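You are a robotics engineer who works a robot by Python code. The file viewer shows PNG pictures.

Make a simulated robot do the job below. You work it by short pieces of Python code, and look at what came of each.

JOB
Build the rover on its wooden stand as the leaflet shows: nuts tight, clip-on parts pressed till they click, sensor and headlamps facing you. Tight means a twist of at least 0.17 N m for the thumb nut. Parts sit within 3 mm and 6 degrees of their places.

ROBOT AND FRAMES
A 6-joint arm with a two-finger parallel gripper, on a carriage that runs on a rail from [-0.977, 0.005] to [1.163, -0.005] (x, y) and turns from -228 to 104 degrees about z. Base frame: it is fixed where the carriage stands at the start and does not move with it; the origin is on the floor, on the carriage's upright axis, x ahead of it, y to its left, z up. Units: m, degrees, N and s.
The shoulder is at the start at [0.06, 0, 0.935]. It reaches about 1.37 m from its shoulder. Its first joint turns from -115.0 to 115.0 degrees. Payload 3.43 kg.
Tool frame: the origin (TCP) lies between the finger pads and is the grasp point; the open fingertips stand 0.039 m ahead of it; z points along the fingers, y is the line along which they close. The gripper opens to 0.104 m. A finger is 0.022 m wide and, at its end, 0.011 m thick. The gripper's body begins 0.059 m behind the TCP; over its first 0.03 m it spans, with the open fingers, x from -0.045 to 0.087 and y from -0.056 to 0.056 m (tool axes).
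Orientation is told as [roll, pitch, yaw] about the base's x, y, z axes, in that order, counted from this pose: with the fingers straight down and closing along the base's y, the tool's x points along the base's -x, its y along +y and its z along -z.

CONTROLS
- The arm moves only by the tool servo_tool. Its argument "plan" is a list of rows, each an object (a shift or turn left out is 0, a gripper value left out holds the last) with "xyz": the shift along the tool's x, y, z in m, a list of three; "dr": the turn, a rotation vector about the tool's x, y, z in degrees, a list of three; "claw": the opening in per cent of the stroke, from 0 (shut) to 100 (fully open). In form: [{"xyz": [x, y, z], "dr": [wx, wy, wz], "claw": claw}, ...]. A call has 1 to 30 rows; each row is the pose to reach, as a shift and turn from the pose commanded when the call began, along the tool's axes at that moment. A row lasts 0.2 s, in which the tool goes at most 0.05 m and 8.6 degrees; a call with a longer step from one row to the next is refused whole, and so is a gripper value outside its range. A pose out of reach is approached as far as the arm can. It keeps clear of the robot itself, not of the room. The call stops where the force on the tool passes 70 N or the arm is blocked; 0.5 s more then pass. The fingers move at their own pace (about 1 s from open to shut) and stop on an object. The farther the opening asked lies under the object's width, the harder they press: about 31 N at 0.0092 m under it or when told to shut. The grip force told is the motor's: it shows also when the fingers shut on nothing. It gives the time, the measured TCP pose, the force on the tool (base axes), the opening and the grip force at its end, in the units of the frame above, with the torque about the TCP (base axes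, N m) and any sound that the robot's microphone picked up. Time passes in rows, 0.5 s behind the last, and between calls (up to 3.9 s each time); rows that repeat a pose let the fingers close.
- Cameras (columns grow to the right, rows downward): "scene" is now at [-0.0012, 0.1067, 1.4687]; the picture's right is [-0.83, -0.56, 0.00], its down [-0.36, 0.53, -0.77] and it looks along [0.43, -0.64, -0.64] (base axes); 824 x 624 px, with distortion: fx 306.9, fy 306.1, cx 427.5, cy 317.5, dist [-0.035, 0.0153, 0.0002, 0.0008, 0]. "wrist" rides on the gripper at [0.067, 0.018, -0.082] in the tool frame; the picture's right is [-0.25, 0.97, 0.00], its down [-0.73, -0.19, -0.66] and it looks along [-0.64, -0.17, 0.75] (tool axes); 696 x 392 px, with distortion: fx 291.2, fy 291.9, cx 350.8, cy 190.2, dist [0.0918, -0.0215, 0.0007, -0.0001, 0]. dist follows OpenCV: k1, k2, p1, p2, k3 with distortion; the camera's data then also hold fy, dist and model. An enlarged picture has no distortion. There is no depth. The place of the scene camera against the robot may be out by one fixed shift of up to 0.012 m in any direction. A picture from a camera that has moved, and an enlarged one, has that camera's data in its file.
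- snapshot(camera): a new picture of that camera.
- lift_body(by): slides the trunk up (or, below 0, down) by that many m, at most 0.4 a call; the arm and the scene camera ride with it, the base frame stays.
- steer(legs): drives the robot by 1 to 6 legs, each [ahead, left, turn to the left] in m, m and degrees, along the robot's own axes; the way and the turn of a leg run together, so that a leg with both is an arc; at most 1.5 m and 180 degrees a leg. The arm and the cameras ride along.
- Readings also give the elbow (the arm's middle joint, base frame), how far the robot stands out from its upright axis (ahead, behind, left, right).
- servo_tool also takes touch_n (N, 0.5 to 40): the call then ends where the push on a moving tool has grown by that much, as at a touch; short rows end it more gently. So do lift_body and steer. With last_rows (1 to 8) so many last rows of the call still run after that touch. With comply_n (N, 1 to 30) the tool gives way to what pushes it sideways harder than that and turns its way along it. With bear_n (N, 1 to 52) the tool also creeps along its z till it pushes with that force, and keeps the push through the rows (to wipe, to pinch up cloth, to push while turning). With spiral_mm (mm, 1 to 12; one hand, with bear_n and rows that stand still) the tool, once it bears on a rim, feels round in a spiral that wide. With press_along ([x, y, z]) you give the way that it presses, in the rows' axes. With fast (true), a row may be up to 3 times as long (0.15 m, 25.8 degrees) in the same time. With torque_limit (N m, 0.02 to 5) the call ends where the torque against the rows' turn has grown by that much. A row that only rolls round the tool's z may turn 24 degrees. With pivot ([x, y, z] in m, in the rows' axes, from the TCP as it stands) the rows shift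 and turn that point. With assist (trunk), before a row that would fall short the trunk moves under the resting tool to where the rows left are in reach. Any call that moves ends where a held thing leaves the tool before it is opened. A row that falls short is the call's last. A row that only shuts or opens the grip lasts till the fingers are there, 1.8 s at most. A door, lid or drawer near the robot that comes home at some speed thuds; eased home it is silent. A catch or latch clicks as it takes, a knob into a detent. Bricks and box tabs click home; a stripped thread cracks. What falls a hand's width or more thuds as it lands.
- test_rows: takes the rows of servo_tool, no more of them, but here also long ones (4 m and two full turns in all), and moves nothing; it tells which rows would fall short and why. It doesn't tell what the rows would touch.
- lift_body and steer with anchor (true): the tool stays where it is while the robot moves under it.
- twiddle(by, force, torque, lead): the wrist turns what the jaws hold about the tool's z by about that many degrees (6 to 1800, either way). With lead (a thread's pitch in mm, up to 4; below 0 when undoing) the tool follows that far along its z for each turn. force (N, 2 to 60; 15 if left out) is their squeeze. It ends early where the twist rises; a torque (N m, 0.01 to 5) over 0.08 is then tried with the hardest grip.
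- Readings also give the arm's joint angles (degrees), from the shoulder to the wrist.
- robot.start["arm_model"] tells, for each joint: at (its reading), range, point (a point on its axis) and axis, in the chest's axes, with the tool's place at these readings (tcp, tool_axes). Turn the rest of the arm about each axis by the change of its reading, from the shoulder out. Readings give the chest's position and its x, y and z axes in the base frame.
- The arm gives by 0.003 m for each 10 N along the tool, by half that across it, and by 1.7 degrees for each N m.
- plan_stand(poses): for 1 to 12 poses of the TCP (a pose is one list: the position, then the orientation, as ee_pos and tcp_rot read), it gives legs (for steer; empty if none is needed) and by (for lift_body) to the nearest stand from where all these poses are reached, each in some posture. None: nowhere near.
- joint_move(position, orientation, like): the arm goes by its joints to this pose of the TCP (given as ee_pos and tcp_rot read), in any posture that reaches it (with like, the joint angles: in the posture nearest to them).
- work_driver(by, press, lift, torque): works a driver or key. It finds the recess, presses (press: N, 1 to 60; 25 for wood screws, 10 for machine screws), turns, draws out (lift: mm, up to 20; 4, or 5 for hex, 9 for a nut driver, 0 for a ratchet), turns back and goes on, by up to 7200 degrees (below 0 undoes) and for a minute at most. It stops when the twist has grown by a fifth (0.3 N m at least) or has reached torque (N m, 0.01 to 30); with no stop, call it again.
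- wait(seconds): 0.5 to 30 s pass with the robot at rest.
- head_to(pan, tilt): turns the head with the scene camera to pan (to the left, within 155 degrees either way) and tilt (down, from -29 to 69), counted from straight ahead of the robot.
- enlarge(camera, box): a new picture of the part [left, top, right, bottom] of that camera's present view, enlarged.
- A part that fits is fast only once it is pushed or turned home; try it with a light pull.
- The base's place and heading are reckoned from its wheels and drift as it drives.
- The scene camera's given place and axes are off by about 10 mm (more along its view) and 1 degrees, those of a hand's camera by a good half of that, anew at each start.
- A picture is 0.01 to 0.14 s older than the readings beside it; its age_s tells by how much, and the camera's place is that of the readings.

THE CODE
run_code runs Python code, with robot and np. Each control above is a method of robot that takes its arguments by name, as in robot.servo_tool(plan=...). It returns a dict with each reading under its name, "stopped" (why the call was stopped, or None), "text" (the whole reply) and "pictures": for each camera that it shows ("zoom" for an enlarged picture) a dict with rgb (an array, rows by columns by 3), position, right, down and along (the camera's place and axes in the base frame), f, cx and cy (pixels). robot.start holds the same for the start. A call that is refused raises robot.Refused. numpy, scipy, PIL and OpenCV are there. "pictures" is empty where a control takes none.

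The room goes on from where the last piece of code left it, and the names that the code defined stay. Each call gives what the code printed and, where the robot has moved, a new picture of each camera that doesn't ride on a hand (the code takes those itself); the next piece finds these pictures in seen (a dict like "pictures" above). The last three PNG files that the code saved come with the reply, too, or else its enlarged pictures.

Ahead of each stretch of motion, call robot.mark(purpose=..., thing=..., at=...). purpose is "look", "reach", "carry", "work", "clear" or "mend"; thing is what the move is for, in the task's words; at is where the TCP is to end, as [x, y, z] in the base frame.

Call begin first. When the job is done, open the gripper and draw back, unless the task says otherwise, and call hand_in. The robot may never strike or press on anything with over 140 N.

Request:
begin()

```text
The code runs in /workdir/runs/start0.
time_s: 0.0
ee_pos: [0.9883, 0.0179, 1.0822]
tcp_rot: [0.0, 0.0, 0.1]
contact_force: [-0.1, 0.7, 0.8]
torque: [-0.02, 0.01, -0.01]
grip_width: 0.1043
grasp_force: 0.0
joint angles: [-1.1, 40.7, 0.0, 71.4, 0.0, 67.9, 1.1]
elbow: [0.5451, 0.0106, 1.4288]
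trunk travel left (down, up): [-0.55, 0.44]
robot x, y, heading: [0.0001, -0.0008, -0.0]
stands out: [1.394, 1.207, 0.432, 0.247]
chest position: [-0.0, -0.0009, 0.9357]
chest axes: [[1.0, 0.0, 0.0], [0.0, 1.0, 0.0], [0.0, 0.0, 1.0]]
head pan, tilt: [-56.2, 39.9]
at 0 s; pictures: scene
```

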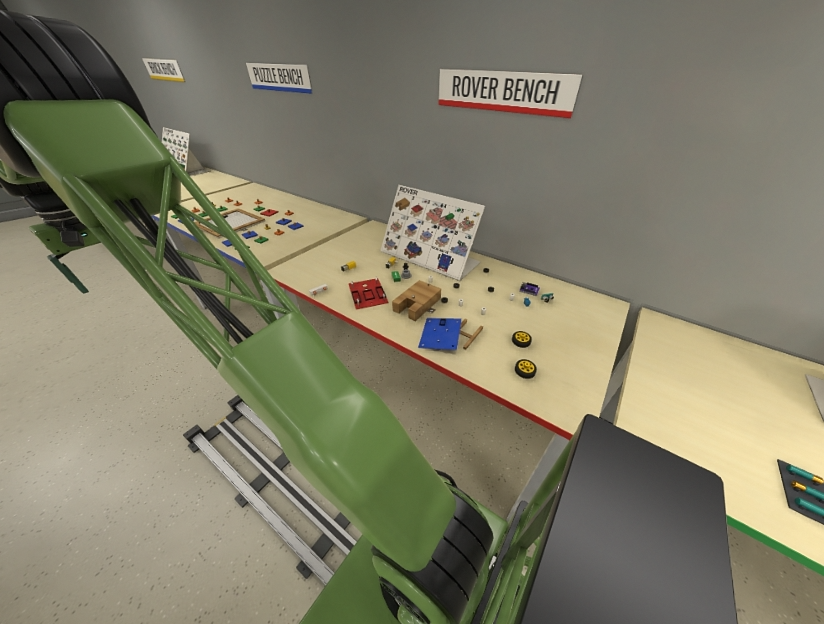

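```python
import pprint
print({k:v for k,v in robot.start.items() if k not in('pictures','text')})
p=robot.start['pictures']['scene']
print({k:v for k,v in p.items() if k!='rgb'})
from PIL import Image
def sv(pic,name):
    Image.fromarray(pic['rgb']).save(name)
r=robot.enlarge(camera='scene',box=[375,175,495,285]); z=r['pictures']['zoom']; sv(z,'leaf.png'); print({k:v for k,v in z.items() if k!='rgb'}, z['rgb'].shape)
r=robot.enlarge(camera='scene',box=[300,240,570,390]); z=r['pictures']['zoom']; sv(z,'parts.png')
```

```text
{'stopped': None, 'time_s': 0.0, 'ee_pos': [0.9883, 0.0179, 1.0822], 'tcp_rot': [0.0, 0.0, 0.1], 'contact_force': [-0.1, 0.7, 0.8], 'torque': [-0.02, 0.01, -0.01], 'grip_width': 0.1043, 'grasp_force': 0.0, 'joint angles': [-1.1, 40.7, 0.0, 71.4, 0.0, 67.9, 1.1], 'elbow': [0.5451, 0.0106, 1.4288], 'trunk travel left (down, up)': [-0.55, 0.44], 'robot x, y, heading': [0.0001, -0.0008, -0.0], 'stands out': [1.394, 1.207, 0.432, 0.247], 'chest position': [-0.0, -0.0009, 0.9357], 'chest axes': [[1.0, 0.0, 0.0], [0.0, 1.0, 0.0], [0.0, 0.0, 1.0]], 'head pan, tilt': [-56.2, 39.9], 'arm_model': {'at': [-1.09, 40.71, 0.0, 71.41, 0.0, 67.88, 1.08], 'range': [[-112.0, 112.0], [-18.0, 155.0], [0.0, 0.0], [2.0, 147.0], [-164.0, 164.0], [-115.0, 115.0], [-172.0, 172.0]], 'point': [[0.06, 0.0, -0.1], [0.06, 0.0, 0.0], [0.195, 0.0026, 0.1569], [0.5451, 0.0092, 0.4928], [0.6989, 0.0121, 0.4804], [0.9886, 0.0176, 0.3626], [0.9886, 0.0176, 0.2926]], 'axis': [[0.0, 0.0, -1.0], [-0.019, 0.9998, 0.0], [0.0, 0.0, 0.0], [-0.019, 0.9998, 0.0], [0.9262, 0.0176, -0.3765], [-0.019, 0.9998, 0.0], [0.0, 0.0, -1.0]], 'slides': [False, False, False, False, False, False, False], 'tcp': [0.9886, 0.0176, 0.1481], 'tool_axes': [[-1.0, -0.0001, 0.0], [-0.0001, 1.0, 0.0], [0.0, 0.0, -1.0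]]}}
{'position': array([-1.2000e-03,  1.0670e-01,  1.4687e+00]), 'right': array([-0.8315, -0.5556,  0.    ]), 'down': array([-0.3567,  0.5339, -0.7666]), 'along': array([ 0.4259, -0.6374, -0.6421]), 'f': 306.9, 'cx': 427.5, 'cy': 317.5, 'fy': 306.1, 'dist': array([-0.035 ,  0.0153,  0.0002,  0.0008,  0.    ]), 'model': 'radial', 'age_s': 0.062}
{'position': array([-1.2000e-03,  1.0670e-01,  1.4687e+00]), 'right': array([-0.8315, -0.5556,  0.    ]), 'down': array([-0.3567,  0.5339, -0.7666]), 'along': array([ 0.4259, -0.6374, -0.6421]), 'f': 1723.7, 'cx': 369.9, 'cy': 809.0, 'age_s': 0.062} (626, 824, 3)
at 0 s; pictures: leaf.png, parts.png
```

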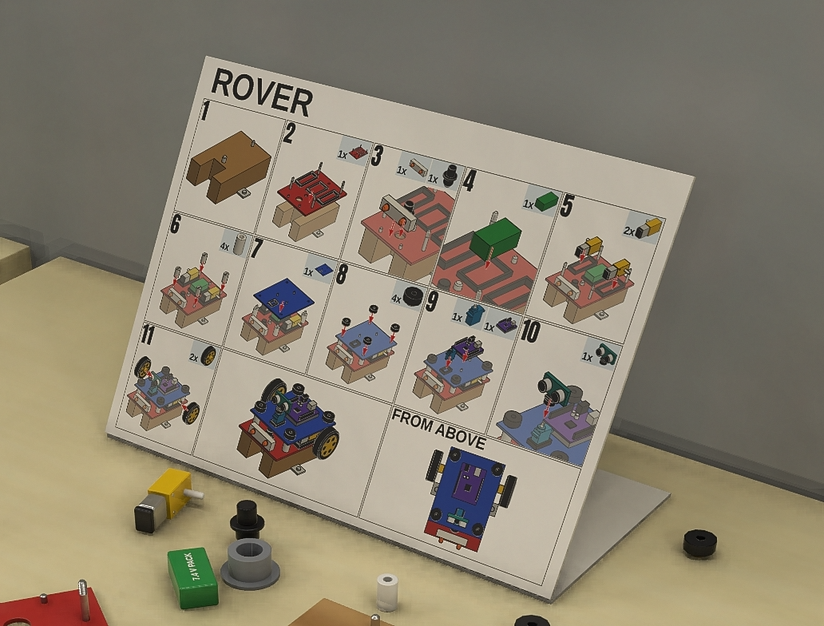

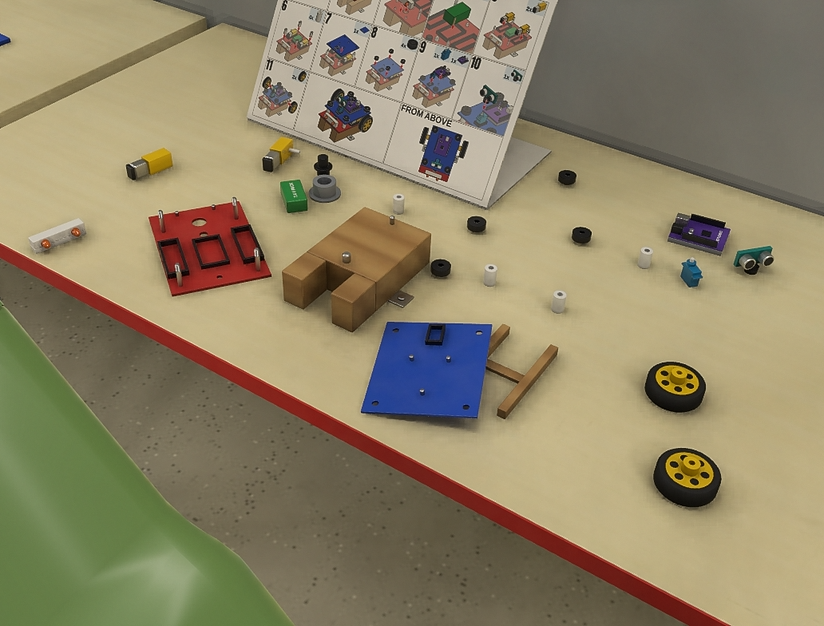

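```python
import cv2
def zoom(box,cam='scene',name=None):
    r=robot.enlarge(camera=cam,box=box); z=r['pictures']['zoom']
    if name: sv(z,name)
    return z
zl=zoom([370,178,500,283])
def crop(z,box,s,name):
    im=Image.fromarray(z['rgb']).crop(box); im=im.resize((int(im.width*s),int(im.height*s)),Image.LANCZOS); im.save(name)
zoom([385,190,440,235],name='a.png')
zoom([430,195,490,245],name='b.png')
zoom([380,230,470,285],name='c.png')
```

```text
at 0 s; pictures: a.png, b.png, c.png
```

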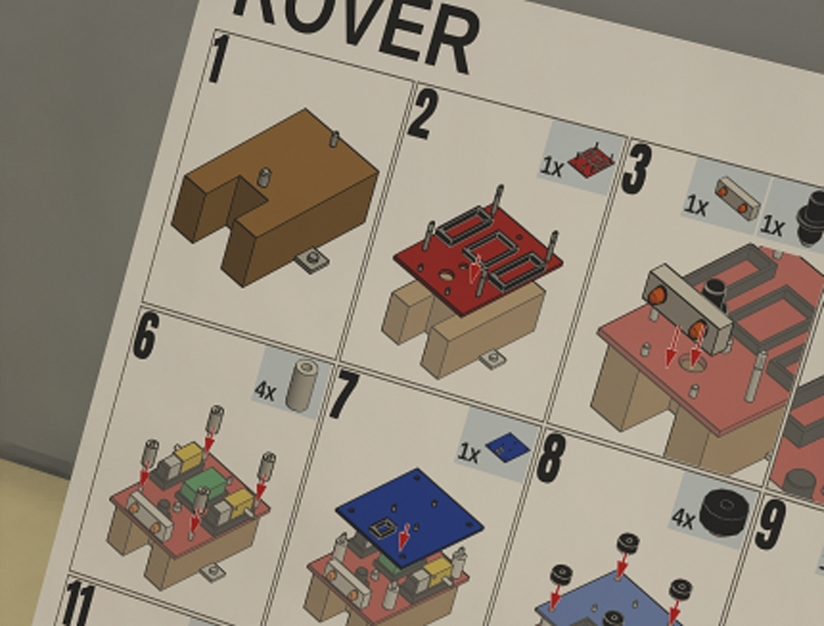

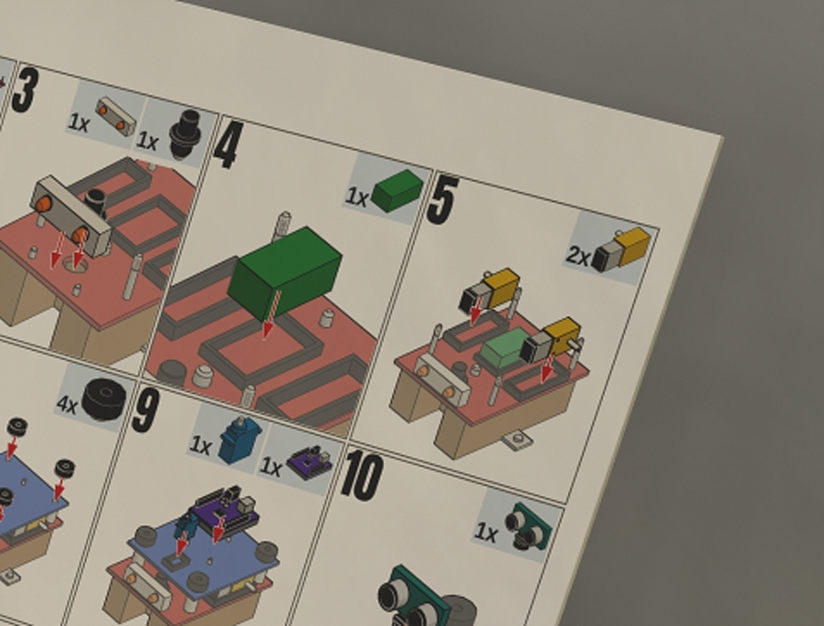

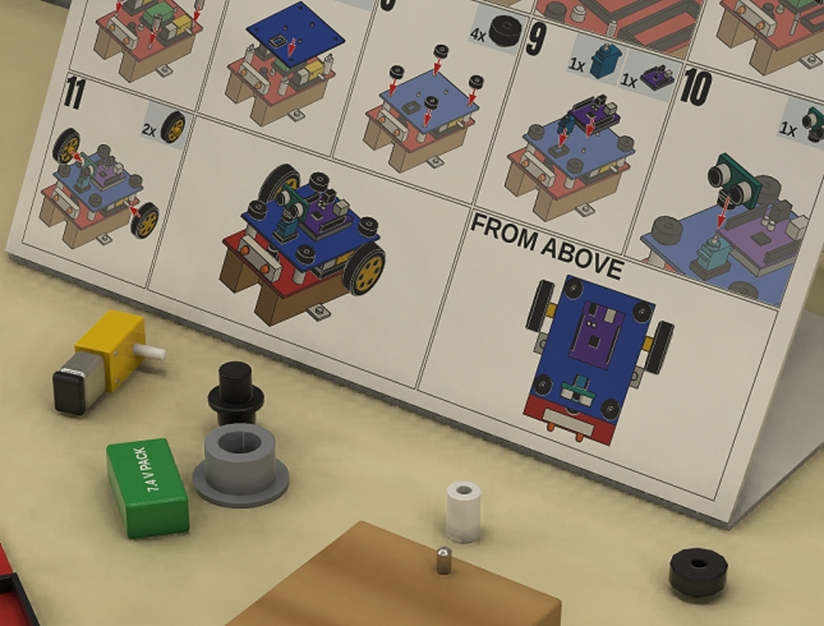

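```python
zoom([300,255,400,320],name='a.png')
zoom([385,265,495,360],name='b.png')
zoom([470,255,570,330],name='c.png')
```

```text
at 0 s; pictures: a.png, b.png, c.png
```

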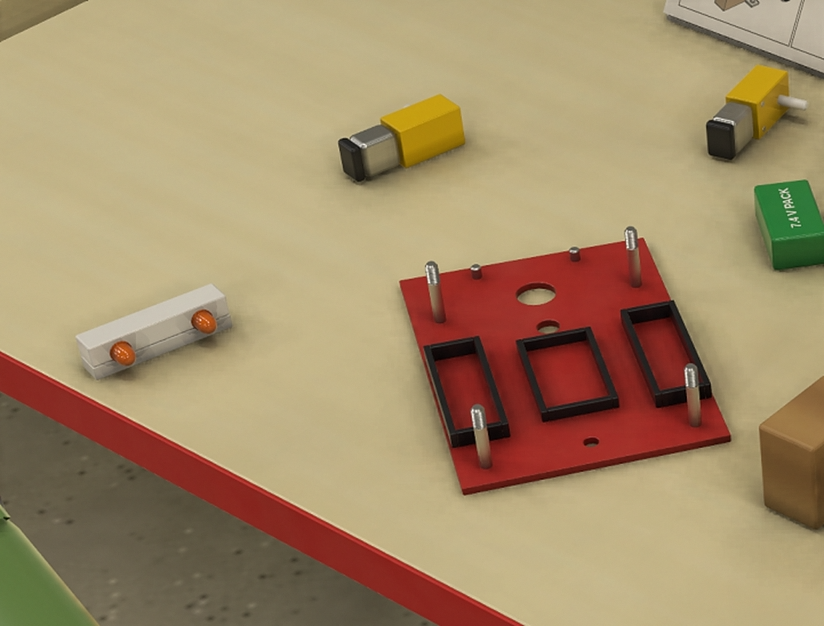

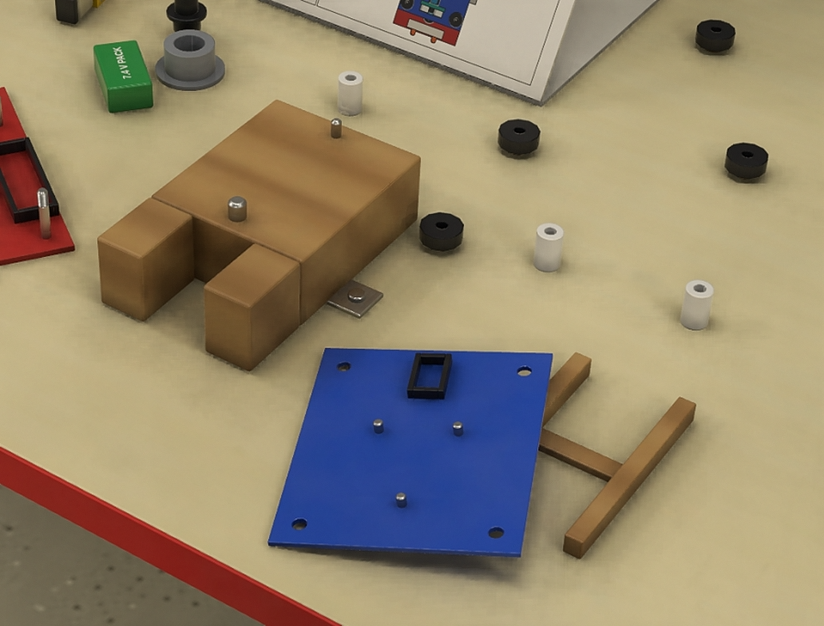

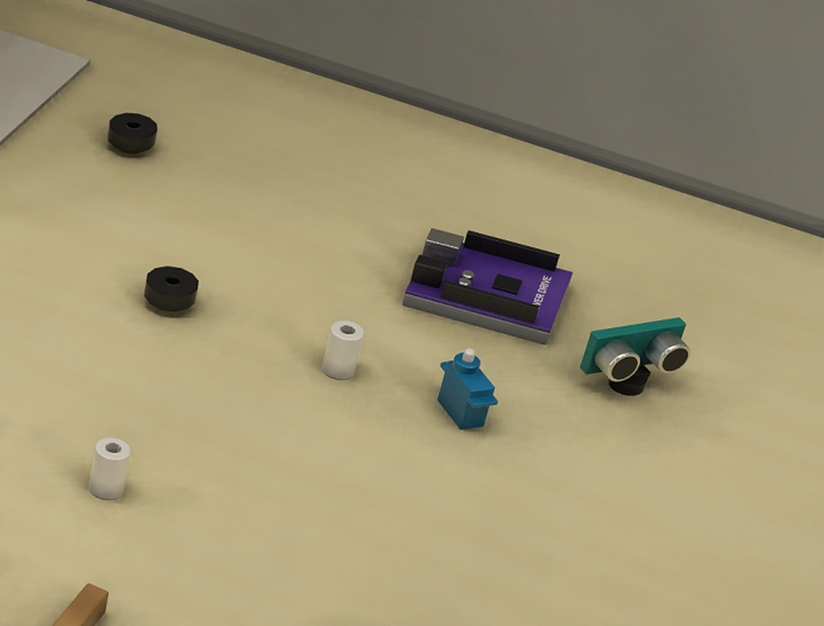

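```python
zoom([500,325,550,385],name='a.png')
zoom([378,250,425,290],name='b.png')
zoom([400,238,460,275],name='c.png')
```

```text
at 0 s; pictures: a.png, b.png, c.png
```

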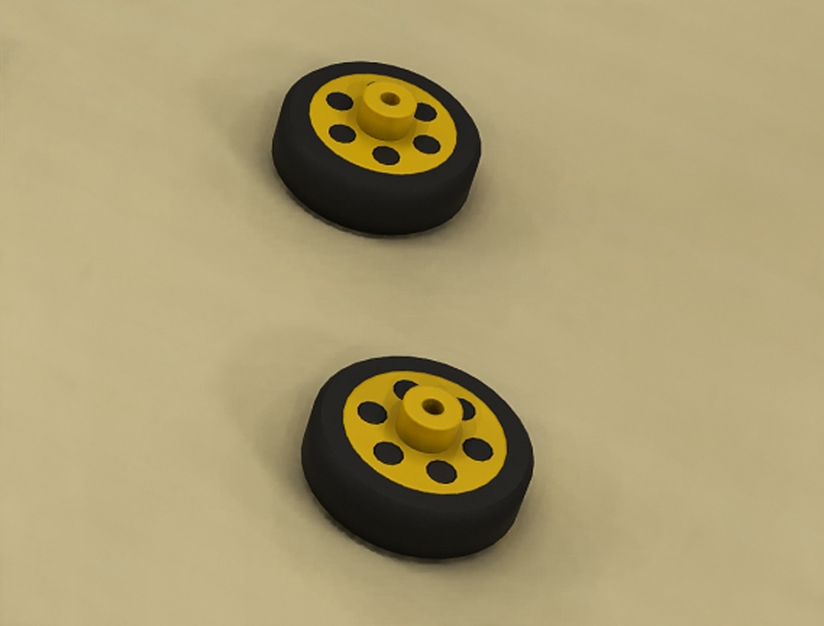

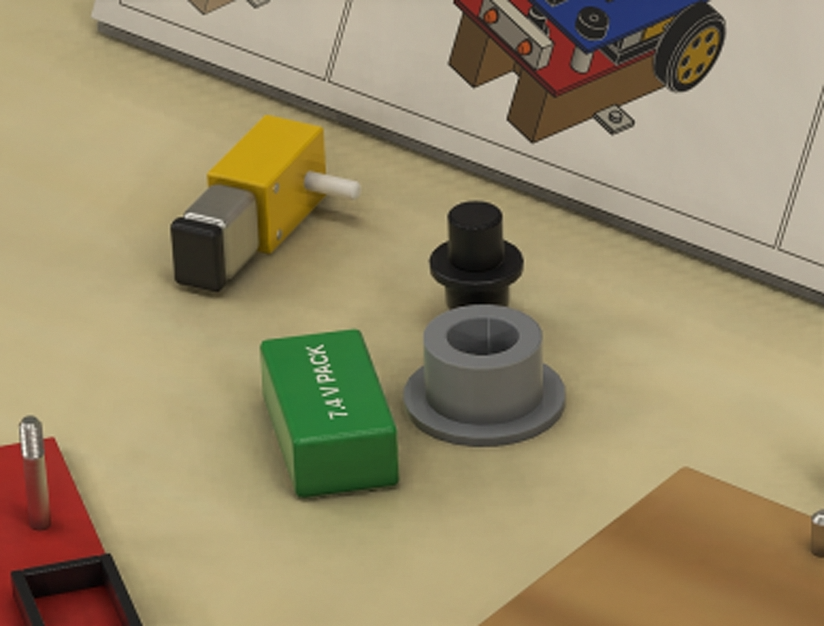

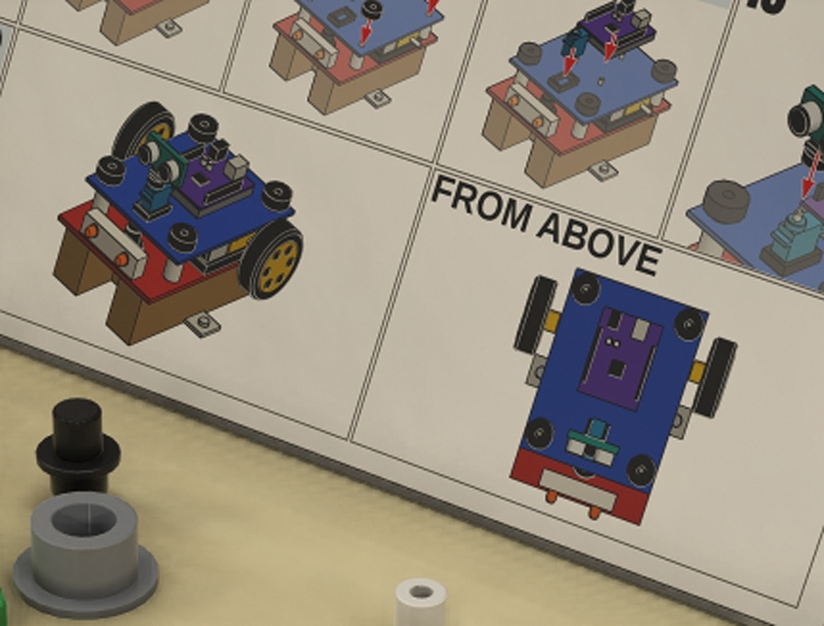

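```python
lib = r'''
import numpy as np, cv2, pickle
from PIL import Image, ImageDraw
from scipy.spatial.transform import Rotation as Rot, Slerp
R0=np.diag([-1.,1.,-1.])
def Rof(rpy): return Rot.from_euler('xyz',rpy,degrees=True).as_matrix()@R0
def rpyof(R): return Rot.from_matrix(R@R0.T).as_euler('xyz',degrees=True)
def Kof(p): return np.array([[p['f'],0,p['cx']],[0,p.get('fy',p['f']),p['cy']],[0,0,1.]])
def Cof(p):
    M=np.array([p['right'],p['down'],p['along']],float).T
    u,s,vt=np.linalg.svd(M); return u@vt
def norm_xy(p,uv):
    uv=np.array(uv,float).reshape(-1,1,2)
    d=np.array(p['dist'],float) if p.get('dist') is not None else np.zeros(5)
    return cv2.undistortPointsIter(uv,Kof(p),d,None,None,(3,100,1e-10)).reshape(-1,2)
def ray(p,uv):
    x=norm_xy(p,uv)[0]; d=Cof(p)@np.array([x[0],x[1],1.]); return np.array(p['position'],float),d/np.linalg.norm(d)
def onz(p,uv,z):
    o,d=ray(p,uv); return o+d*(z-o[2])/d[2]
def proj(p,X):
    X=np.array(X,float).reshape(-1,3); Xc=(X-np.array(p['position']))@Cof(p)
    d=np.array(p['dist'],float) if p.get('dist') is not None else np.zeros(5)
    return cv2.projectPoints(Xc,np.zeros(3),np.zeros(3),Kof(p),d)[0].reshape(-1,2)
def tri(obs):
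    A=np.zeros((3,3));b=np.zeros(3);rs=[ray(p,uv) for p,uv in obs]
    for o,d in rs:
        M=np.eye(3)-np.outer(d,d);A+=M;b+=M@o
    X=np.linalg.solve(A,b)
    return X,[float(np.linalg.norm(np.cross(X-o,d))) for o,d in rs]
'''
open('lib.py','w').write(lib); exec(lib)
np.set_printoptions(precision=4,suppress=True,linewidth=160)
S0=robot.start['pictures']['scene']
px=dict(lamp=(319,290),motorA=(349,266),motorB=(391,262),chassis=(368,293),stand=(417,303),deck=(440,335),w1=(521,339),w2=(525,369),sensor=(547,298),board=(529,289),nut_far=(486,270),leafL=(381,250),leafR=(460,280),edgeL=(270,275),edgeR=(573,434),backL=(372,220),backR=(630,303))
for z in(0.7,0.76,0.82):
    print(z); 
    for k,v in px.items(): print('  ',k,onz(S0,v,z))
```

```text
0.7
   lamp [ 1.0101 -0.5484  0.7   ]
   motorA [ 1.048  -0.7704  0.7   ]
   motorB [ 0.9005 -0.9148  0.7   ]
   chassis [ 0.8144 -0.651   0.7   ]
   stand [ 0.5968 -0.7101  0.7   ]
   deck [ 0.4153 -0.5988  0.7   ]
   w1 [ 0.161  -0.7431  0.7   ]
   w2 [ 0.0991 -0.615   0.7   ]
   sensor [ 0.1591 -1.0454  0.7   ]
   board [ 0.2459 -1.0678  0.7   ]
   nut_far [ 0.4731 -1.1082  0.7   ]
   leafL [ 1.0255 -0.9848  0.7   ]
   leafR [ 0.5339 -0.9616  0.7   ]
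   edgeL [ 1.3031 -0.5034  0.7   ]
   edgeR [-0.0908 -0.4661  0.7   ]
   backL [ 1.3383 -1.2638  0.7   ]
   backR [-0.143 -1.206  0.7  ]
0.76
   lamp [ 0.9312 -0.4972  0.76  ]
   motorA [ 0.9661 -0.7019  0.76  ]
   motorB [ 0.8301 -0.835   0.76  ]
   chassis [ 0.7507 -0.5918  0.76  ]
   stand [ 0.5501 -0.6464  0.76  ]
   deck [ 0.3828 -0.5437  0.76  ]
   w1 [ 0.1483 -0.6767  0.76  ]
   w2 [ 0.0912 -0.5587  0.76  ]
   sensor [ 0.1465 -0.9555  0.76  ]
   board [ 0.2266 -0.9761  0.76  ]
   nut_far [ 0.4361 -1.0134  0.76  ]
   leafL [ 0.9453 -0.8996  0.76  ]
   leafR [ 0.4921 -0.8782  0.76  ]
   edgeL [ 1.2013 -0.4558  0.76  ]
   edgeR [-0.0838 -0.4214  0.76  ]
   backL [ 1.2338 -1.1569  0.76  ]
   backR [-0.132  -1.1036  0.76  ]
0.82
   lamp [ 0.8522 -0.4461  0.82  ]
   motorA [ 0.8842 -0.6335  0.82  ]
   motorB [ 0.7597 -0.7553  0.82  ]
   chassis [ 0.6871 -0.5327  0.82  ]
   stand [ 0.5035 -0.5826  0.82  ]
   deck [ 0.3503 -0.4886  0.82  ]
   w1 [ 0.1356 -0.6104  0.82  ]
   w2 [ 0.0834 -0.5023  0.82  ]
   sensor [ 0.134  -0.8656  0.82  ]
   board [ 0.2073 -0.8845  0.82  ]
   nut_far [ 0.399  -0.9186  0.82  ]
   leafL [ 0.8652 -0.8144  0.82  ]
   leafR [ 0.4504 -0.7948  0.82  ]
   edgeL [ 1.0995 -0.4081  0.82  ]
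   edgeR [-0.0768 -0.3767  0.82  ]
   backL [ 1.1292 -1.0499  0.82  ]
   backR [-0.1209 -1.0011  0.82  ]
at 0 s; pictures: none, as the robot has not moved
```

```python
robot.mark(purpose="reach",thing="rover bench",at=[1.49,0.015,1.08])
r=robot.steer(legs=[[0.5,0,0]])
print(r['text'])
```

```text
time_s: 3.3
ee_pos: [1.4876, 0.0103, 1.0835]
tcp_rot: [0.0, 0.1, -0.3]
contact_force: [0.6, 1.1, -0.5]
torque: [0.01, 0.02, -0.01]
grip_width: 0.1043
grasp_force: 0.0
joint angles: [-1.1, 40.7, 0.0, 71.4, 0.0, 67.9, 1.1]
elbow: [1.0471, 0.0055, 1.4261]
trunk travel left (down, up): [-0.55, 0.44]
robot x, y, heading: [0.4998, -0.0003, -0.2]
stands out: [1.041, 1.705, 0.432, 0.247]
chest position: [0.4986, -0.0026, 0.9349]
chest axes: [[1.0, -0.0046, 0.0], [0.0046, 1.0, 0.0], [0.0, 0.0, 1.0]]
head pan, tilt: [-56.3, 39.9]
at 3 s; pictures: scene
```

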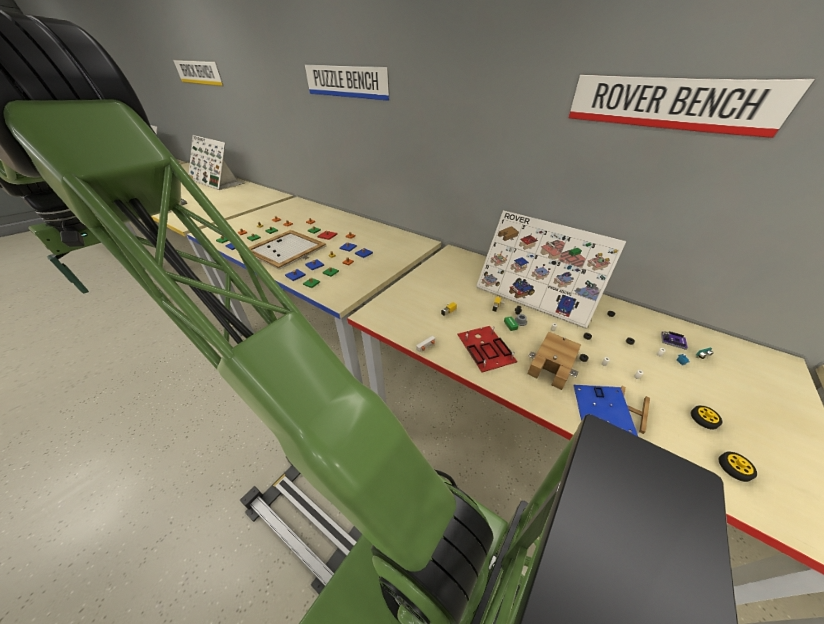

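```python
S1=seen['scene']; print({k:v for k,v in S1.items() if k!='rgb'})
PICS={}
def zoom(box,cam='scene',name=None):
    r=robot.enlarge(camera=cam,box=[int(b) for b in box]); z=r['pictures']['zoom']
    if name: sv(z,name+'.png'); PICS[name]=z
    return z
zoom([410,285,540,385],name='s1a')
zoom([520,310,670,440],name='s1b')
zoom([640,320,790,490],name='s1c')
```

```text
{'position': array([0.4978, 0.1047, 1.4687]), 'right': array([-0.834 , -0.5517,  0.    ]), 'down': array([-0.3543,  0.5355, -0.7666]), 'along': array([ 0.4229, -0.6394, -0.6421]), 'f': 306.9, 'cx': 427.5, 'cy': 317.5, 'fy': 306.1, 'dist': array([-0.035 ,  0.0153,  0.0002,  0.0008,  0.    ]), 'model': 'radial', 'age_s': 0.082}
at 3 s; pictures: s1a.png, s1b.png, s1c.png
```

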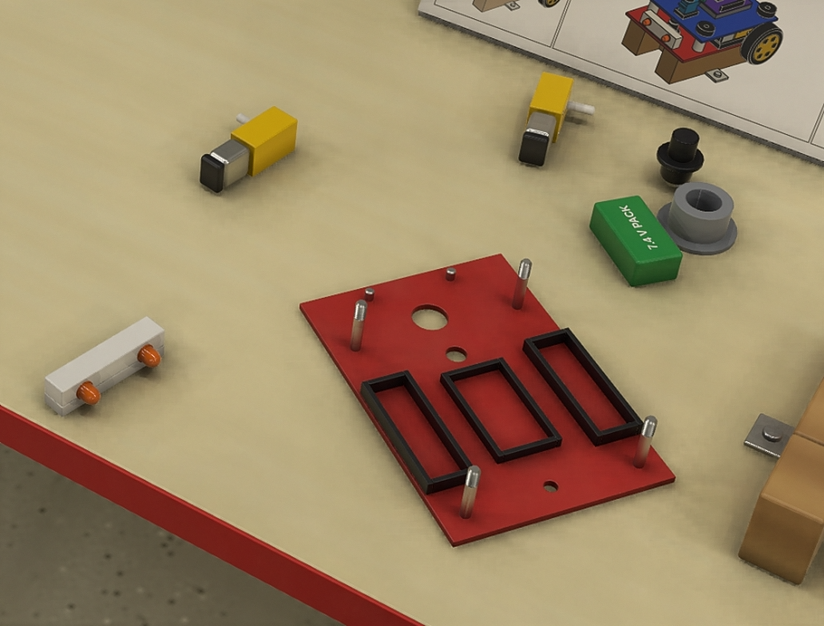

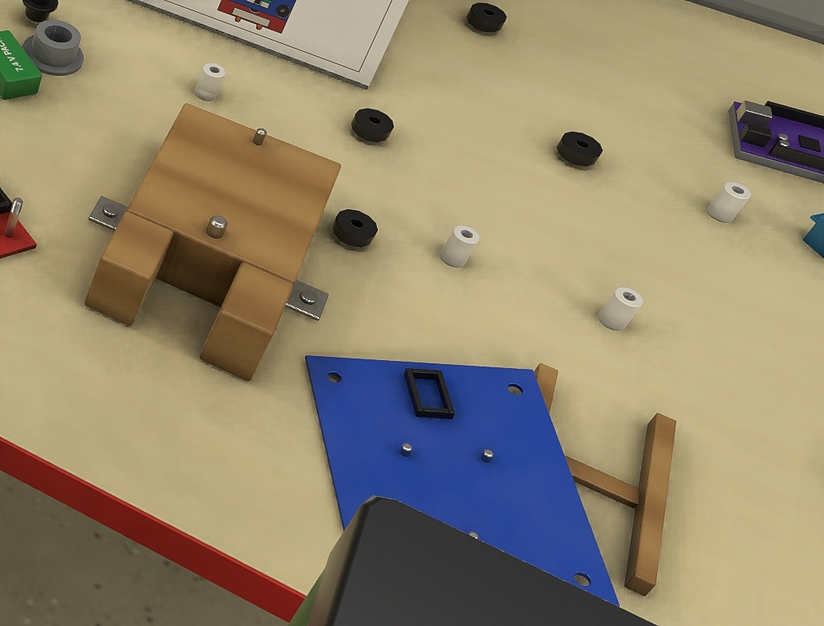

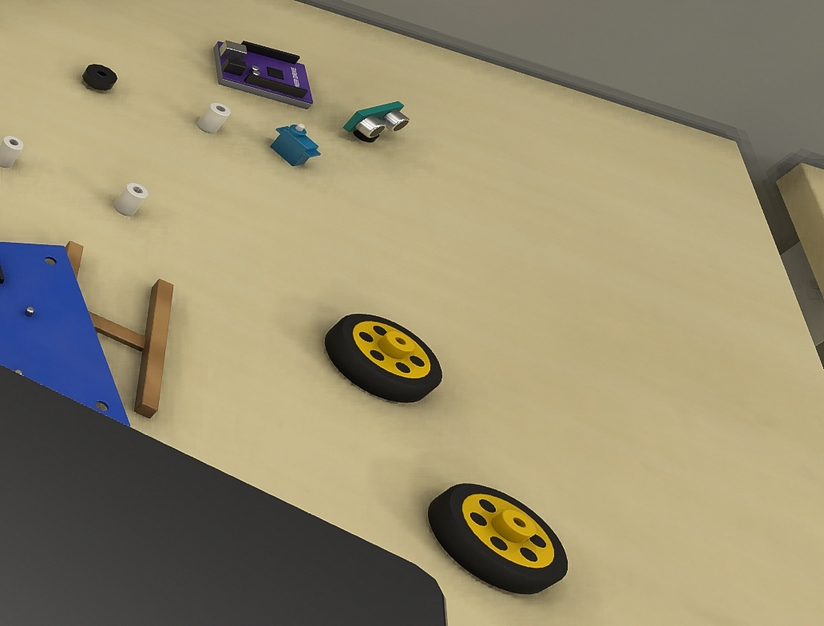

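```python
def fakezoom(P,box):
    l,t,r_,b=box
    c=norm_xy(P,[(l,t),(r_,t),(l,b),(r_,b)])
    lo,hi=c.min(0),c.max(0); f=min(824/(hi-lo)[0],626/(hi-lo)[1]); m=(lo+hi)/2
    q={k:P[k] for k in('position','right','down','along')}; q.update(f=f,cx=412-f*m[0],cy=313-f*m[1]); return q
for n,b in(('s1a',[410,285,540,385]),('s1b',[520,310,670,440]),('s1c',[640,320,790,490])):
    q=fakezoom(S1,b); print([round(q[k],1) for k in('f','cx','cy')],[PICS[n][k] for k in('f','cx','cy')])
q=fakezoom(S0,[375,175,495,285]);print([round(q[k],1) for k in('f','cx','cy')])
a0=fakezoom(S0,[300,255,400,320]); b0=fakezoom(S0,[385,265,495,360]); c0=fakezoom(S0,[470,255,570,330]); w0=fakezoom(S0,[500,325,550,385])
a1,b1,c1=PICS['s1a'],PICS['s1b'],PICS['s1c']
T={'chFL':[(a0,(400,281)),(a1,(300,304))],'chFR':[(a0,(644,238)),(a1,(501,254))],'chRL':[(a0,(463,490)),(a1,(454,542))],'chRR':[(a0,(731,436)),(a1,(675,478))],
'hole':[(a0,(536,293)),(a1,(430,317))],'hole2':[(a0,(548,326)),(a1,(456,354))],'hole3':[(a0,(591,441)),(a1,(550,486))],
'stud':[(a0,(478,407)),(a1,(474,468))],
'pinF':[(b0,(237,201)),(b1,(218,221))],'pinR':[(b0,(336,120)),(b1,(261,131))],'stRL':[(b0,(277,99)),(b1,(185,103))],'stRR':[(b0,(420,155)),(b1,(341,165))],
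'dk1':[(b0,(325,348)),(b1,(306,356))],'dk2':[(b0,(552,353)),(b1,(535,370))],'dkh1':[(b0,(344,367)),(b1,(335,377))],'dkh2':[(b0,(524,371)),(b1,(515,389))],'dkh3':[(b0,(496,532)),(b1,(582,579))],
'sp1':[(b0,(350,77)),(b1,(214,69))],'sp2':[(b0,(550,231)),(b1,(466,233))],'sp3':[(b0,(699,288)),(b1,(628,296))],
'n1':[(b0,(441,225)),(b1,(356,223))],'n2':[(b0,(519,131)),(b1,(373,120))],'n3':[(b0,(747,154)),(b1,(581,143))],'n4':[(b0,(715,29)),(b1,(487,12))],
'w1':[(w0,(390,99)),(c1,(401,341))],'w2':[(w0,(433,407)),(c1,(519,522))],'servo':[(c0,(469,352)),(c1,(301,126))],'sp4':[(c0,(346,329)),(c1,(220,109))]}
E={}
for k,v in T.items():
    X,e=tri(v);E[k]=X;print(k,X,np.round(e,4))
```

```text
[np.float64(1906.8), np.float64(115.3), np.float64(203.4)] [1907.8, 115.1, 203.2]
[np.float64(1449.4), np.float64(-388.9), np.float64(36.2)] [1449.3, -388.9, 36.0]
[np.float64(1107.6), np.float64(-640.7), np.float64(-8.9)] [1106.3, -639.5, -8.9]
[np.float64(1724.0), np.float64(369.9), np.float64(809.4)]
chFL [ 0.8172 -0.5549  0.7971] [0.0041 0.0041]
chFR [ 0.7483 -0.6525  0.7937] [0.0044 0.0044]
chRL [ 0.682  -0.4568  0.7939] [0.0035 0.0035]
chRR [ 0.6128 -0.5538  0.7904] [0.0042 0.0042]
hole [ 0.7573 -0.5847  0.7958] [0.0042 0.0042]
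hole2 [ 0.7345 -0.568   0.7951] [0.0042 0.0042]
hole3 [ 0.6595 -0.5136  0.7935] [0.0041 0.0041]
stud [ 0.6849 -0.4754  0.8254] [0.004 0.004]
pinF [ 0.5221 -0.5846  0.8388] [0.0044 0.0044]
pinR [ 0.5212 -0.6782  0.8384] [0.0047 0.0047]
stRL [ 0.5702 -0.6904  0.8281] [0.0047 0.0047]
stRR [ 0.4717 -0.6879  0.8278] [0.005 0.005]
dk1 [ 0.4511 -0.5624  0.7859] [0.0042 0.0042]
dk2 [ 0.3419 -0.6084  0.8014] [0.0041 0.0041]
dkh1 [ 0.4337 -0.5544  0.7872] [0.0039 0.0039]
dkh2 [ 0.3485 -0.5916  0.7981] [0.0042 0.0042]
dkh3 [ 0.303  -0.4846  0.7975] [0.0041 0.0041]
sp1 [ 0.5662 -0.7616  0.8073] [0.0044 0.0044]
sp2 [ 0.3926 -0.698   0.8026] [0.0042 0.0042]
sp3 [ 0.3031 -0.6998  0.8004] [0.0044 0.0044]
n1 [ 0.4507 -0.6785  0.7947] [0.0043 0.0043]
n2 [ 0.462  -0.7868  0.7929] [0.0043 0.0043]
n3 [ 0.3401 -0.8441  0.7901] [0.0044 0.0044]
n4 [ 0.4162 -0.9605  0.7912] [0.0046 0.0046]
w1 [ 0.1404 -0.6444  0.8044] [0.0043 0.0043]
w2 [ 0.0868 -0.534   0.8027] [0.004 0.004]
servo [ 0.1987 -0.845   0.8046] [0.0046 0.0046]
sp4 [ 0.2531 -0.8389  0.799 ] [0.0048 0.0048]
at 3 s; pictures: none, as the robot has not moved
```

```python
def snap(cam='wrist',name=None):
    r=robot.snapshot(camera=cam); p=r['pictures'][cam]
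    if name: sv(p,name+'.png'); PICS[name]=p
    return p,r
p,r=snap('wrist','w0'); print(r.keys()); print(r['text']); print({k:v for k,v in p.items() if k!='rgb'})
zoom([0,190,140,310],name='hand')
zoom([200,100,500,392],'wrist','w0z')
```

```text
dict_keys(['stopped', 'text', 'taken', 'pictures'])
taken
{'position': array([1.4211, 0.0286, 1.1649]), 'right': array([0.2573, 0.9663, 0.0006]), 'down': array([ 0.7302, -0.1948,  0.655 ]), 'along': array([ 0.633 , -0.1681, -0.7557]), 'f': 291.2, 'cx': 350.8, 'cy': 190.2, 'fy': 291.9, 'dist': array([ 0.0918, -0.0215,  0.0007, -0.0001,  0.    ]), 'model': 'radial', 'age_s': 0.064}
at 3 s; pictures: w0.png, hand.png, w0z.png
```

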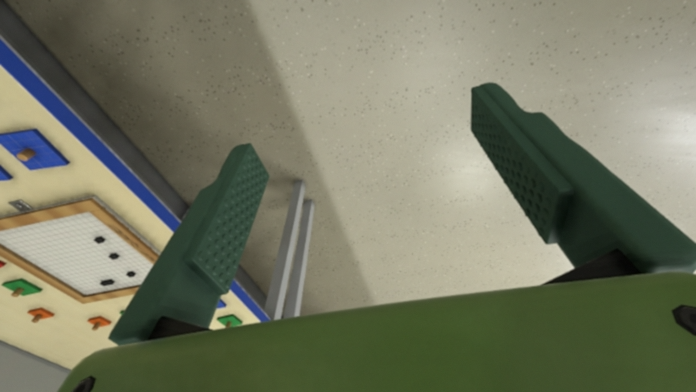

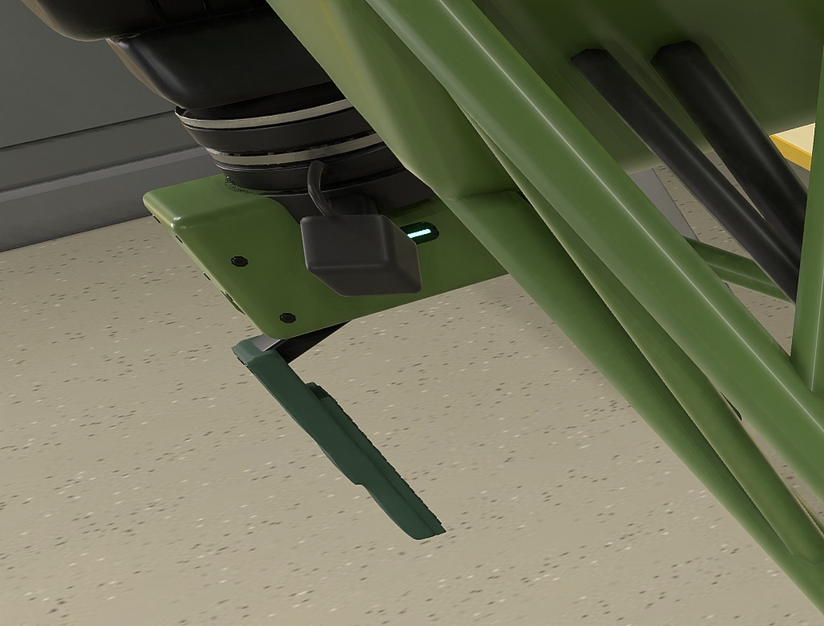

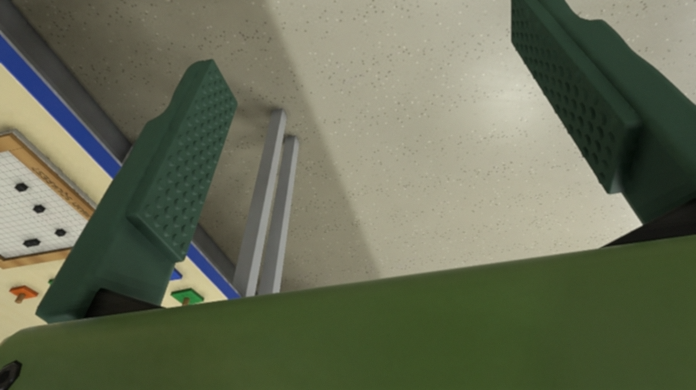

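```python
ST=dict(r if 'ee_pos' in r else {})
ee=np.array([1.4876, 0.0103, 1.0835]); Rt=Rof([0.0,0.1,-0.3])
p=PICS['w0']
print('cam in tool',Rt.T@(p['position']-ee)); print(Rt.T@Cof(p))
zoom([420,60,600,260],'wrist','fR'); zoom([150,120,330,320],'wrist','fL')
```

```text
cam in tool [ 0.0667  0.018  -0.0813]
[[-0.2522 -0.73   -0.6352]
 [ 0.9677 -0.191  -0.1648]
 [-0.001  -0.6562  0.7546]]
at 3 s; pictures: fR.png, fL.png
```

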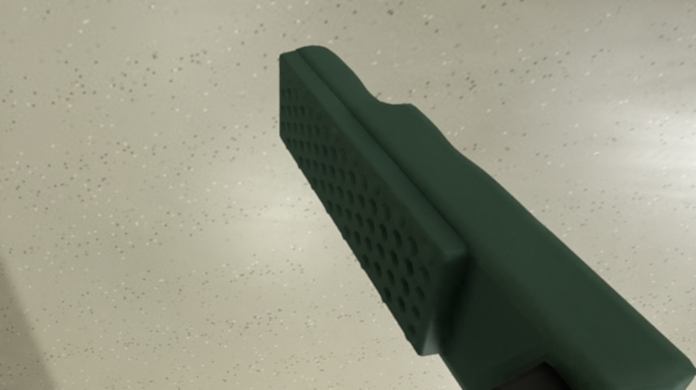

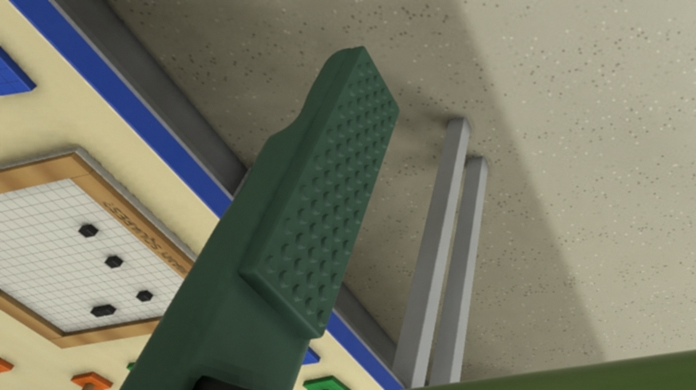

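```python
def tool_ray(p,uv,ee,Rt):
    o,d=ray(p,uv); return Rt.T@(o-ee),Rt.T@d
for n,yy,pts in(('fR',0.0522,[(280,54),(280,134),(444,258),(420,354)]),('fL',-0.0522,[(364,47),(399,110),(256,272),(324,335)])):
    for uv in pts:
        o,d=tool_ray(PICS[n],uv,ee,Rt); print(n,o+d*(yy-o[1])/d[1])
print(robot.start['arm_model'])
print([m for m in dir(robot) if not m.startswith('_')])
```

```text
fR [0.01   0.0522 0.033 ]
fR [-0.0086  0.0522  0.0327]
fR [ 0.0109  0.0522 -0.0301]
fR [-0.0073  0.0522 -0.0303]
fL [ 0.001  -0.0522  0.0487]
fL [-0.0206 -0.0522  0.0484]
fL [ 0.0012 -0.0522 -0.0226]
fL [-0.0209 -0.0522 -0.0219]
{'at': [-1.09, 40.71, 0.0, 71.41, 0.0, 67.88, 1.08], 'range': [[-112.0, 112.0], [-18.0, 155.0], [0.0, 0.0], [2.0, 147.0], [-164.0, 164.0], [-115.0, 115.0], [-172.0, 172.0]], 'point': [[0.06, 0.0, -0.1], [0.06, 0.0, 0.0], [0.195, 0.0026, 0.1569], [0.5451, 0.0092, 0.4928], [0.6989, 0.0121, 0.4804], [0.9886, 0.0176, 0.3626], [0.9886, 0.0176, 0.2926]], 'axis': [[0.0, 0.0, -1.0], [-0.019, 0.9998, 0.0], [0.0, 0.0, 0.0], [-0.019, 0.9998, 0.0], [0.9262, 0.0176, -0.3765], [-0.019, 0.9998, 0.0], [0.0, 0.0, -1.0]], 'slides': [False, False, False, False, False, False, False], 'tcp': [0.9886, 0.0176, 0.1481], 'tool_axes': [[-1.0, -0.0001, 0.0], [-0.0001, 1.0, 0.0], [0.0, 0.0, -1.0]]}
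['Refused', 'start']
at 3 s; pictures: none, as the robot has not moved
```

```python
lib2 = r'''
LOG=[]   # (ee_pos, tcp_rot, cam position, cam axes)
CT=dict(t=np.array([0.0668,0.018,-0.0818]),R=Rof([0.0,0.1,-0.3]).T@Cof(PICS['w0']))
LAST={}
def refit_ct():
    L=[l for l in LOG]
    Rs=[Rof(l[1]).T@l[3] for l in L]; CT['R']=Rot.from_matrix(np.array(Rs)).mean().as_matrix()
    CT['t']=np.mean([(l[3]@CT['R'].T).T@(l[2]-l[0]) for l in L],0)
def tool_of(p):
    R=Cof(p)@CT['R'].T; return np.array(p['position'])-R@CT['t'],R
def pose():
    p=robot.snapshot(camera='wrist')['pictures']['wrist']; return tool_of(p)
def after(r,free=True,quiet=False):
    LAST.clear(); LAST.update(r)
    p=robot.snapshot(camera='wrist')['pictures']['wrist']
    if free: LOG.append((np.array(r['ee_pos']),np.array(r['tcp_rot']),np.array(p['position']),Cof(p)))
    t,R=tool_of(p)
    if not quiet:
        known=('time_s','ee_pos','tcp_rot','contact_force','torque','grip_width','grasp_force','joint angles','elbow','trunk travel','robot x, y','stands out','chest','head pan')
        extra=[l for l in r['text'].split('\n') if not l.startswith(known)]
        print('t',r['time_s'],'pos',t,'rpy',np.round(rpyof(R),2),'F',r['contact_force'],'T',r['torque'],'w',r['grip_width'],'gf',r['grasp_force'],'J',r['joint angles'],'stop',r['stopped'],extra)
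    return r
def rows_from(poses,t0,Rr,claws=None):
    rows=[]
    for i,(t,R) in enumerate(poses):
        row=dict(xyz=[float(v) for v in Rr.T@(t-t0)],dr=[float(v) for v in Rot.from_matrix(Rr.T@R).as_rotvec(degrees=True)])
        if claws is not None and claws[i] is not None: row['claw']=float(claws[i])
        rows.append(row)
    return rows
def path(way,vmax=0.042,wmax=8.0,blend=0.03,ease=True):
    # way: list of (t,R); smooth polyline with rounded corners, sampled to rows
    T=[];Rs=[]
    for (a,Ra),(b,Rb) in zip(way[:-1],way[1:]):
        rv=Rot.from_matrix(Rb@Ra.T).as_rotvec()
        c=max(np.linalg.norm(b-a)/vmax,np.degrees(np.linalg.norm(rv))/wmax,1e-3); n=max(2,int(np.ceil(c*40)))
        for s in np.arange(n)/n: T.append(a+(b-a)*s); Rs.append(Rot.from_rotvec(rv*s).as_matrix()@Ra)
    T.append(way[-1][0]);Rs.append(way[-1][1]); T=np.array(T)
    if len(way)>2 and blend>0:
        k=int(40*blend/vmax/2)*2+1
        if k>1 and len(T)>k:
            h=k//2; Tp=np.vstack([2*T[0]-T[h:0:-1],T,2*T[-1]-T[-2:-h-2:-1]])
            T=np.array([np.convolve(Tp[:,i],np.ones(k)/k,'valid') for i in range(3)]).T
    RR=Rot.from_matrix(np.array(Rs))
    ds=np.maximum(np.linalg.norm(np.diff(T,axis=0),axis=1)/vmax,np.degrees((RR[1:]*RR[:-1].inv()).magnitude())/wmax)
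    S=np.r_[0,np.cumsum(ds+1e-9)]; tot=S[-1]
    n=max(1,int(np.ceil(tot+(1.0 if ease and tot>0.6 else 0))))
    w=np.ones(n)
    if ease and n>2: w[0]=w[-1]=0.5
    u=np.cumsum(w)/w.sum()*tot
    sl=Slerp(S,RR); u=np.minimum(u,S[-1])
    return [(np.array([np.interp(s,S,T[:,i]) for i in range(3)]),sl(s).as_matrix()) for s in u]
def W(t,rpy):
    rpy=np.array(rpy,float)
    if rpy.ndim==0: rpy=np.array([0,0,float(rpy)])
    return (np.array(t,float), rpy if rpy.shape==(3,3) else Rof(rpy))
def claw_of(w): return float(np.clip(w/0.1043*100,0,100))
def go(*way,width=None,wfrom=0,vmax=0.042,wmax=8.0,blend=0.03,test=False,free=True,hold=0,**kw):
    t0,Rr=pose(); P=path([(t0,Rr)]+list(way),vmax,wmax,blend)
    P=P+[P[-1]]*hold
    cl=[claw_of(width) if (width is not None and i>=wfrom) else None for i in range(len(P))]
    if test:
        rows=rows_from(P,t0,Rr,cl); idx=sorted(set(np.linspace(0,len(rows)-1,min(30,len(rows))).astype(int)))
        print(len(rows),robot.test_rows(plan=[rows[i] for i in idx])['text']); return
    while P:
        n=len(P) if len(P)<=30 else (len(P)+1)//2
        n=min(n,30)
        r=robot.servo_tool(plan=rows_from(P[:n],t0,Rr,cl[:n]),**kw)
        t0,Rr=P[n-1]; P=P[n:]; cl=cl[n:]
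        if r['stopped']: break
    return after(r,free)
def grip(width,n=1,**kw):
    return after(robot.servo_tool(plan=[dict(claw=claw_of(width))]*n,**kw),False)
'''
open('lib2.py','w').write(lib2); exec(lib2)
LOG.append((ee,np.array([0.0,0.1,-0.3]),np.array(PICS['w0']['position']),Cof(PICS['w0'])))
base=np.array([0.4998,-0.0003,0]); Rz=lambda a: Rot.from_euler('z',a,degrees=True).as_matrix()
tgt=np.array([0.60,-0.46,1.0]); pre=base+Rz(110)@(tgt-base)+[0,0,0.2]
print(pre)
go(W(pre,20),test=True)
print(robot.plan_stand(poses=[[0.72,-0.55,0.84,0,0,144],[0.52,-0.62,0.88,0,0,-90],[0.09,-0.53,0.84,0,0,-90],[0.2,-0.92,0.84,0,0,-90],[0.88,-0.47,0.84,0,0,-90]])['text'])
```

```text
[0.8975 0.2511 1.2   ]
17 would fall short: row 13, 14, 15, 16, 17 (row 13: the arm would meet the robot's body; short by 0.031 m and 1.0 degrees; no clear posture reaches the last pose from here; with assist the robot looks for a place from which the rows are in reach)
legs: None
by: None
at 3 s; pictures: scene
```

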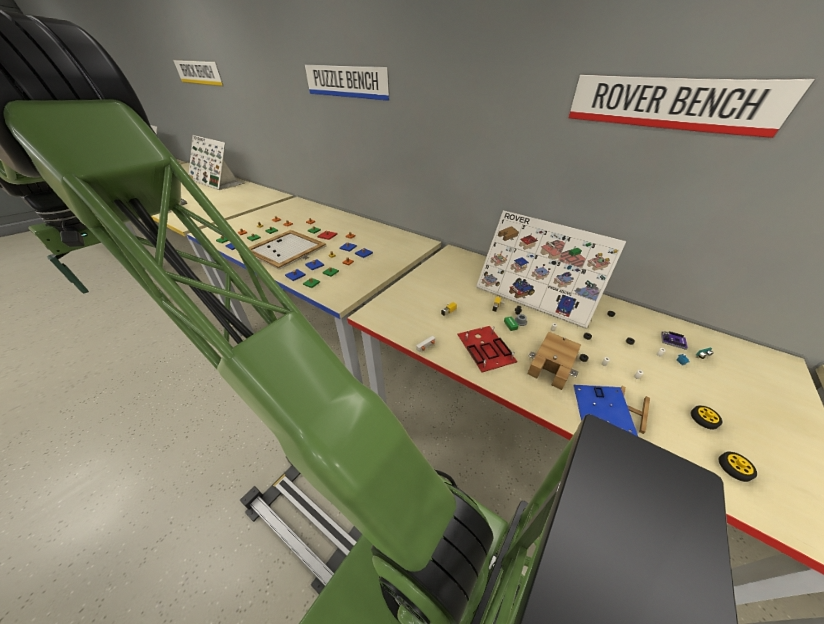

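```python
t0,Rr=pose()
def tst(way):
    rows=rows_from(way,t0,Rr)
    return robot.test_rows(plan=rows)['text']
sh=base+[0.06,0,0]
for dz in (0.85,1.0,1.1,1.2):
  for az in(-40,0,25,60):
    out=[]
    for rad in(0.4,0.45,0.5,0.55,0.6):
        tt=sh+Rz(az)@[rad,0,dz]; mid=sh+Rz(az)@[0.8,0,1.08]
        s=tst([W(mid,az),W(tt,az)]); out.append('ok ' if 'would fall short' not in s else ('BODY' if 'body' in s else 'lim'))
    print(dz,az,out)
print(s)
```

```text
0.85 -40 ['BODY', 'BODY', 'BODY', 'BODY', 'BODY']
0.85 0 ['lim', 'lim', 'ok ', 'ok ', 'ok ']
0.85 25 ['BODY', 'BODY', 'BODY', 'BODY', 'BODY']
0.85 60 ['BODY', 'BODY', 'BODY', 'BODY', 'BODY']
1.0 -40 ['BODY', 'BODY', 'BODY', 'BODY', 'BODY']
1.0 0 ['ok ', 'ok ', 'ok ', 'ok ', 'ok ']
1.0 25 ['BODY', 'BODY', 'BODY', 'BODY', 'BODY']
1.0 60 ['BODY', 'BODY', 'BODY', 'BODY', 'BODY']
1.1 -40 ['BODY', 'BODY', 'BODY', 'BODY', 'BODY']
1.1 0 ['ok ', 'ok ', 'ok ', 'ok ', 'ok ']
1.1 25 ['BODY', 'BODY', 'BODY', 'BODY', 'BODY']
1.1 60 ['BODY', 'BODY', 'BODY', 'BODY', 'BODY']
1.2 -40 ['BODY', 'BODY', 'BODY', 'BODY', 'BODY']
1.2 0 ['ok ', 'ok ', 'ok ', 'ok ', 'ok ']
1.2 25 ['BODY', 'BODY', 'BODY', 'BODY', 'BODY']
1.2 60 ['BODY', 'BODY', 'BODY', 'BODY', 'BODY']
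would fall short: row 1, 2 (row 1: the arm would meet the robot's body; short by 0.528 m and 37.0 degrees; no clear posture reaches the last pose from here; it does with the tool turned by [-15.0, -26.0, 0.0] degrees about the base axes; with assist the robot looks for a place from which the rows are in reach)
at 3 s; pictures: scene
```

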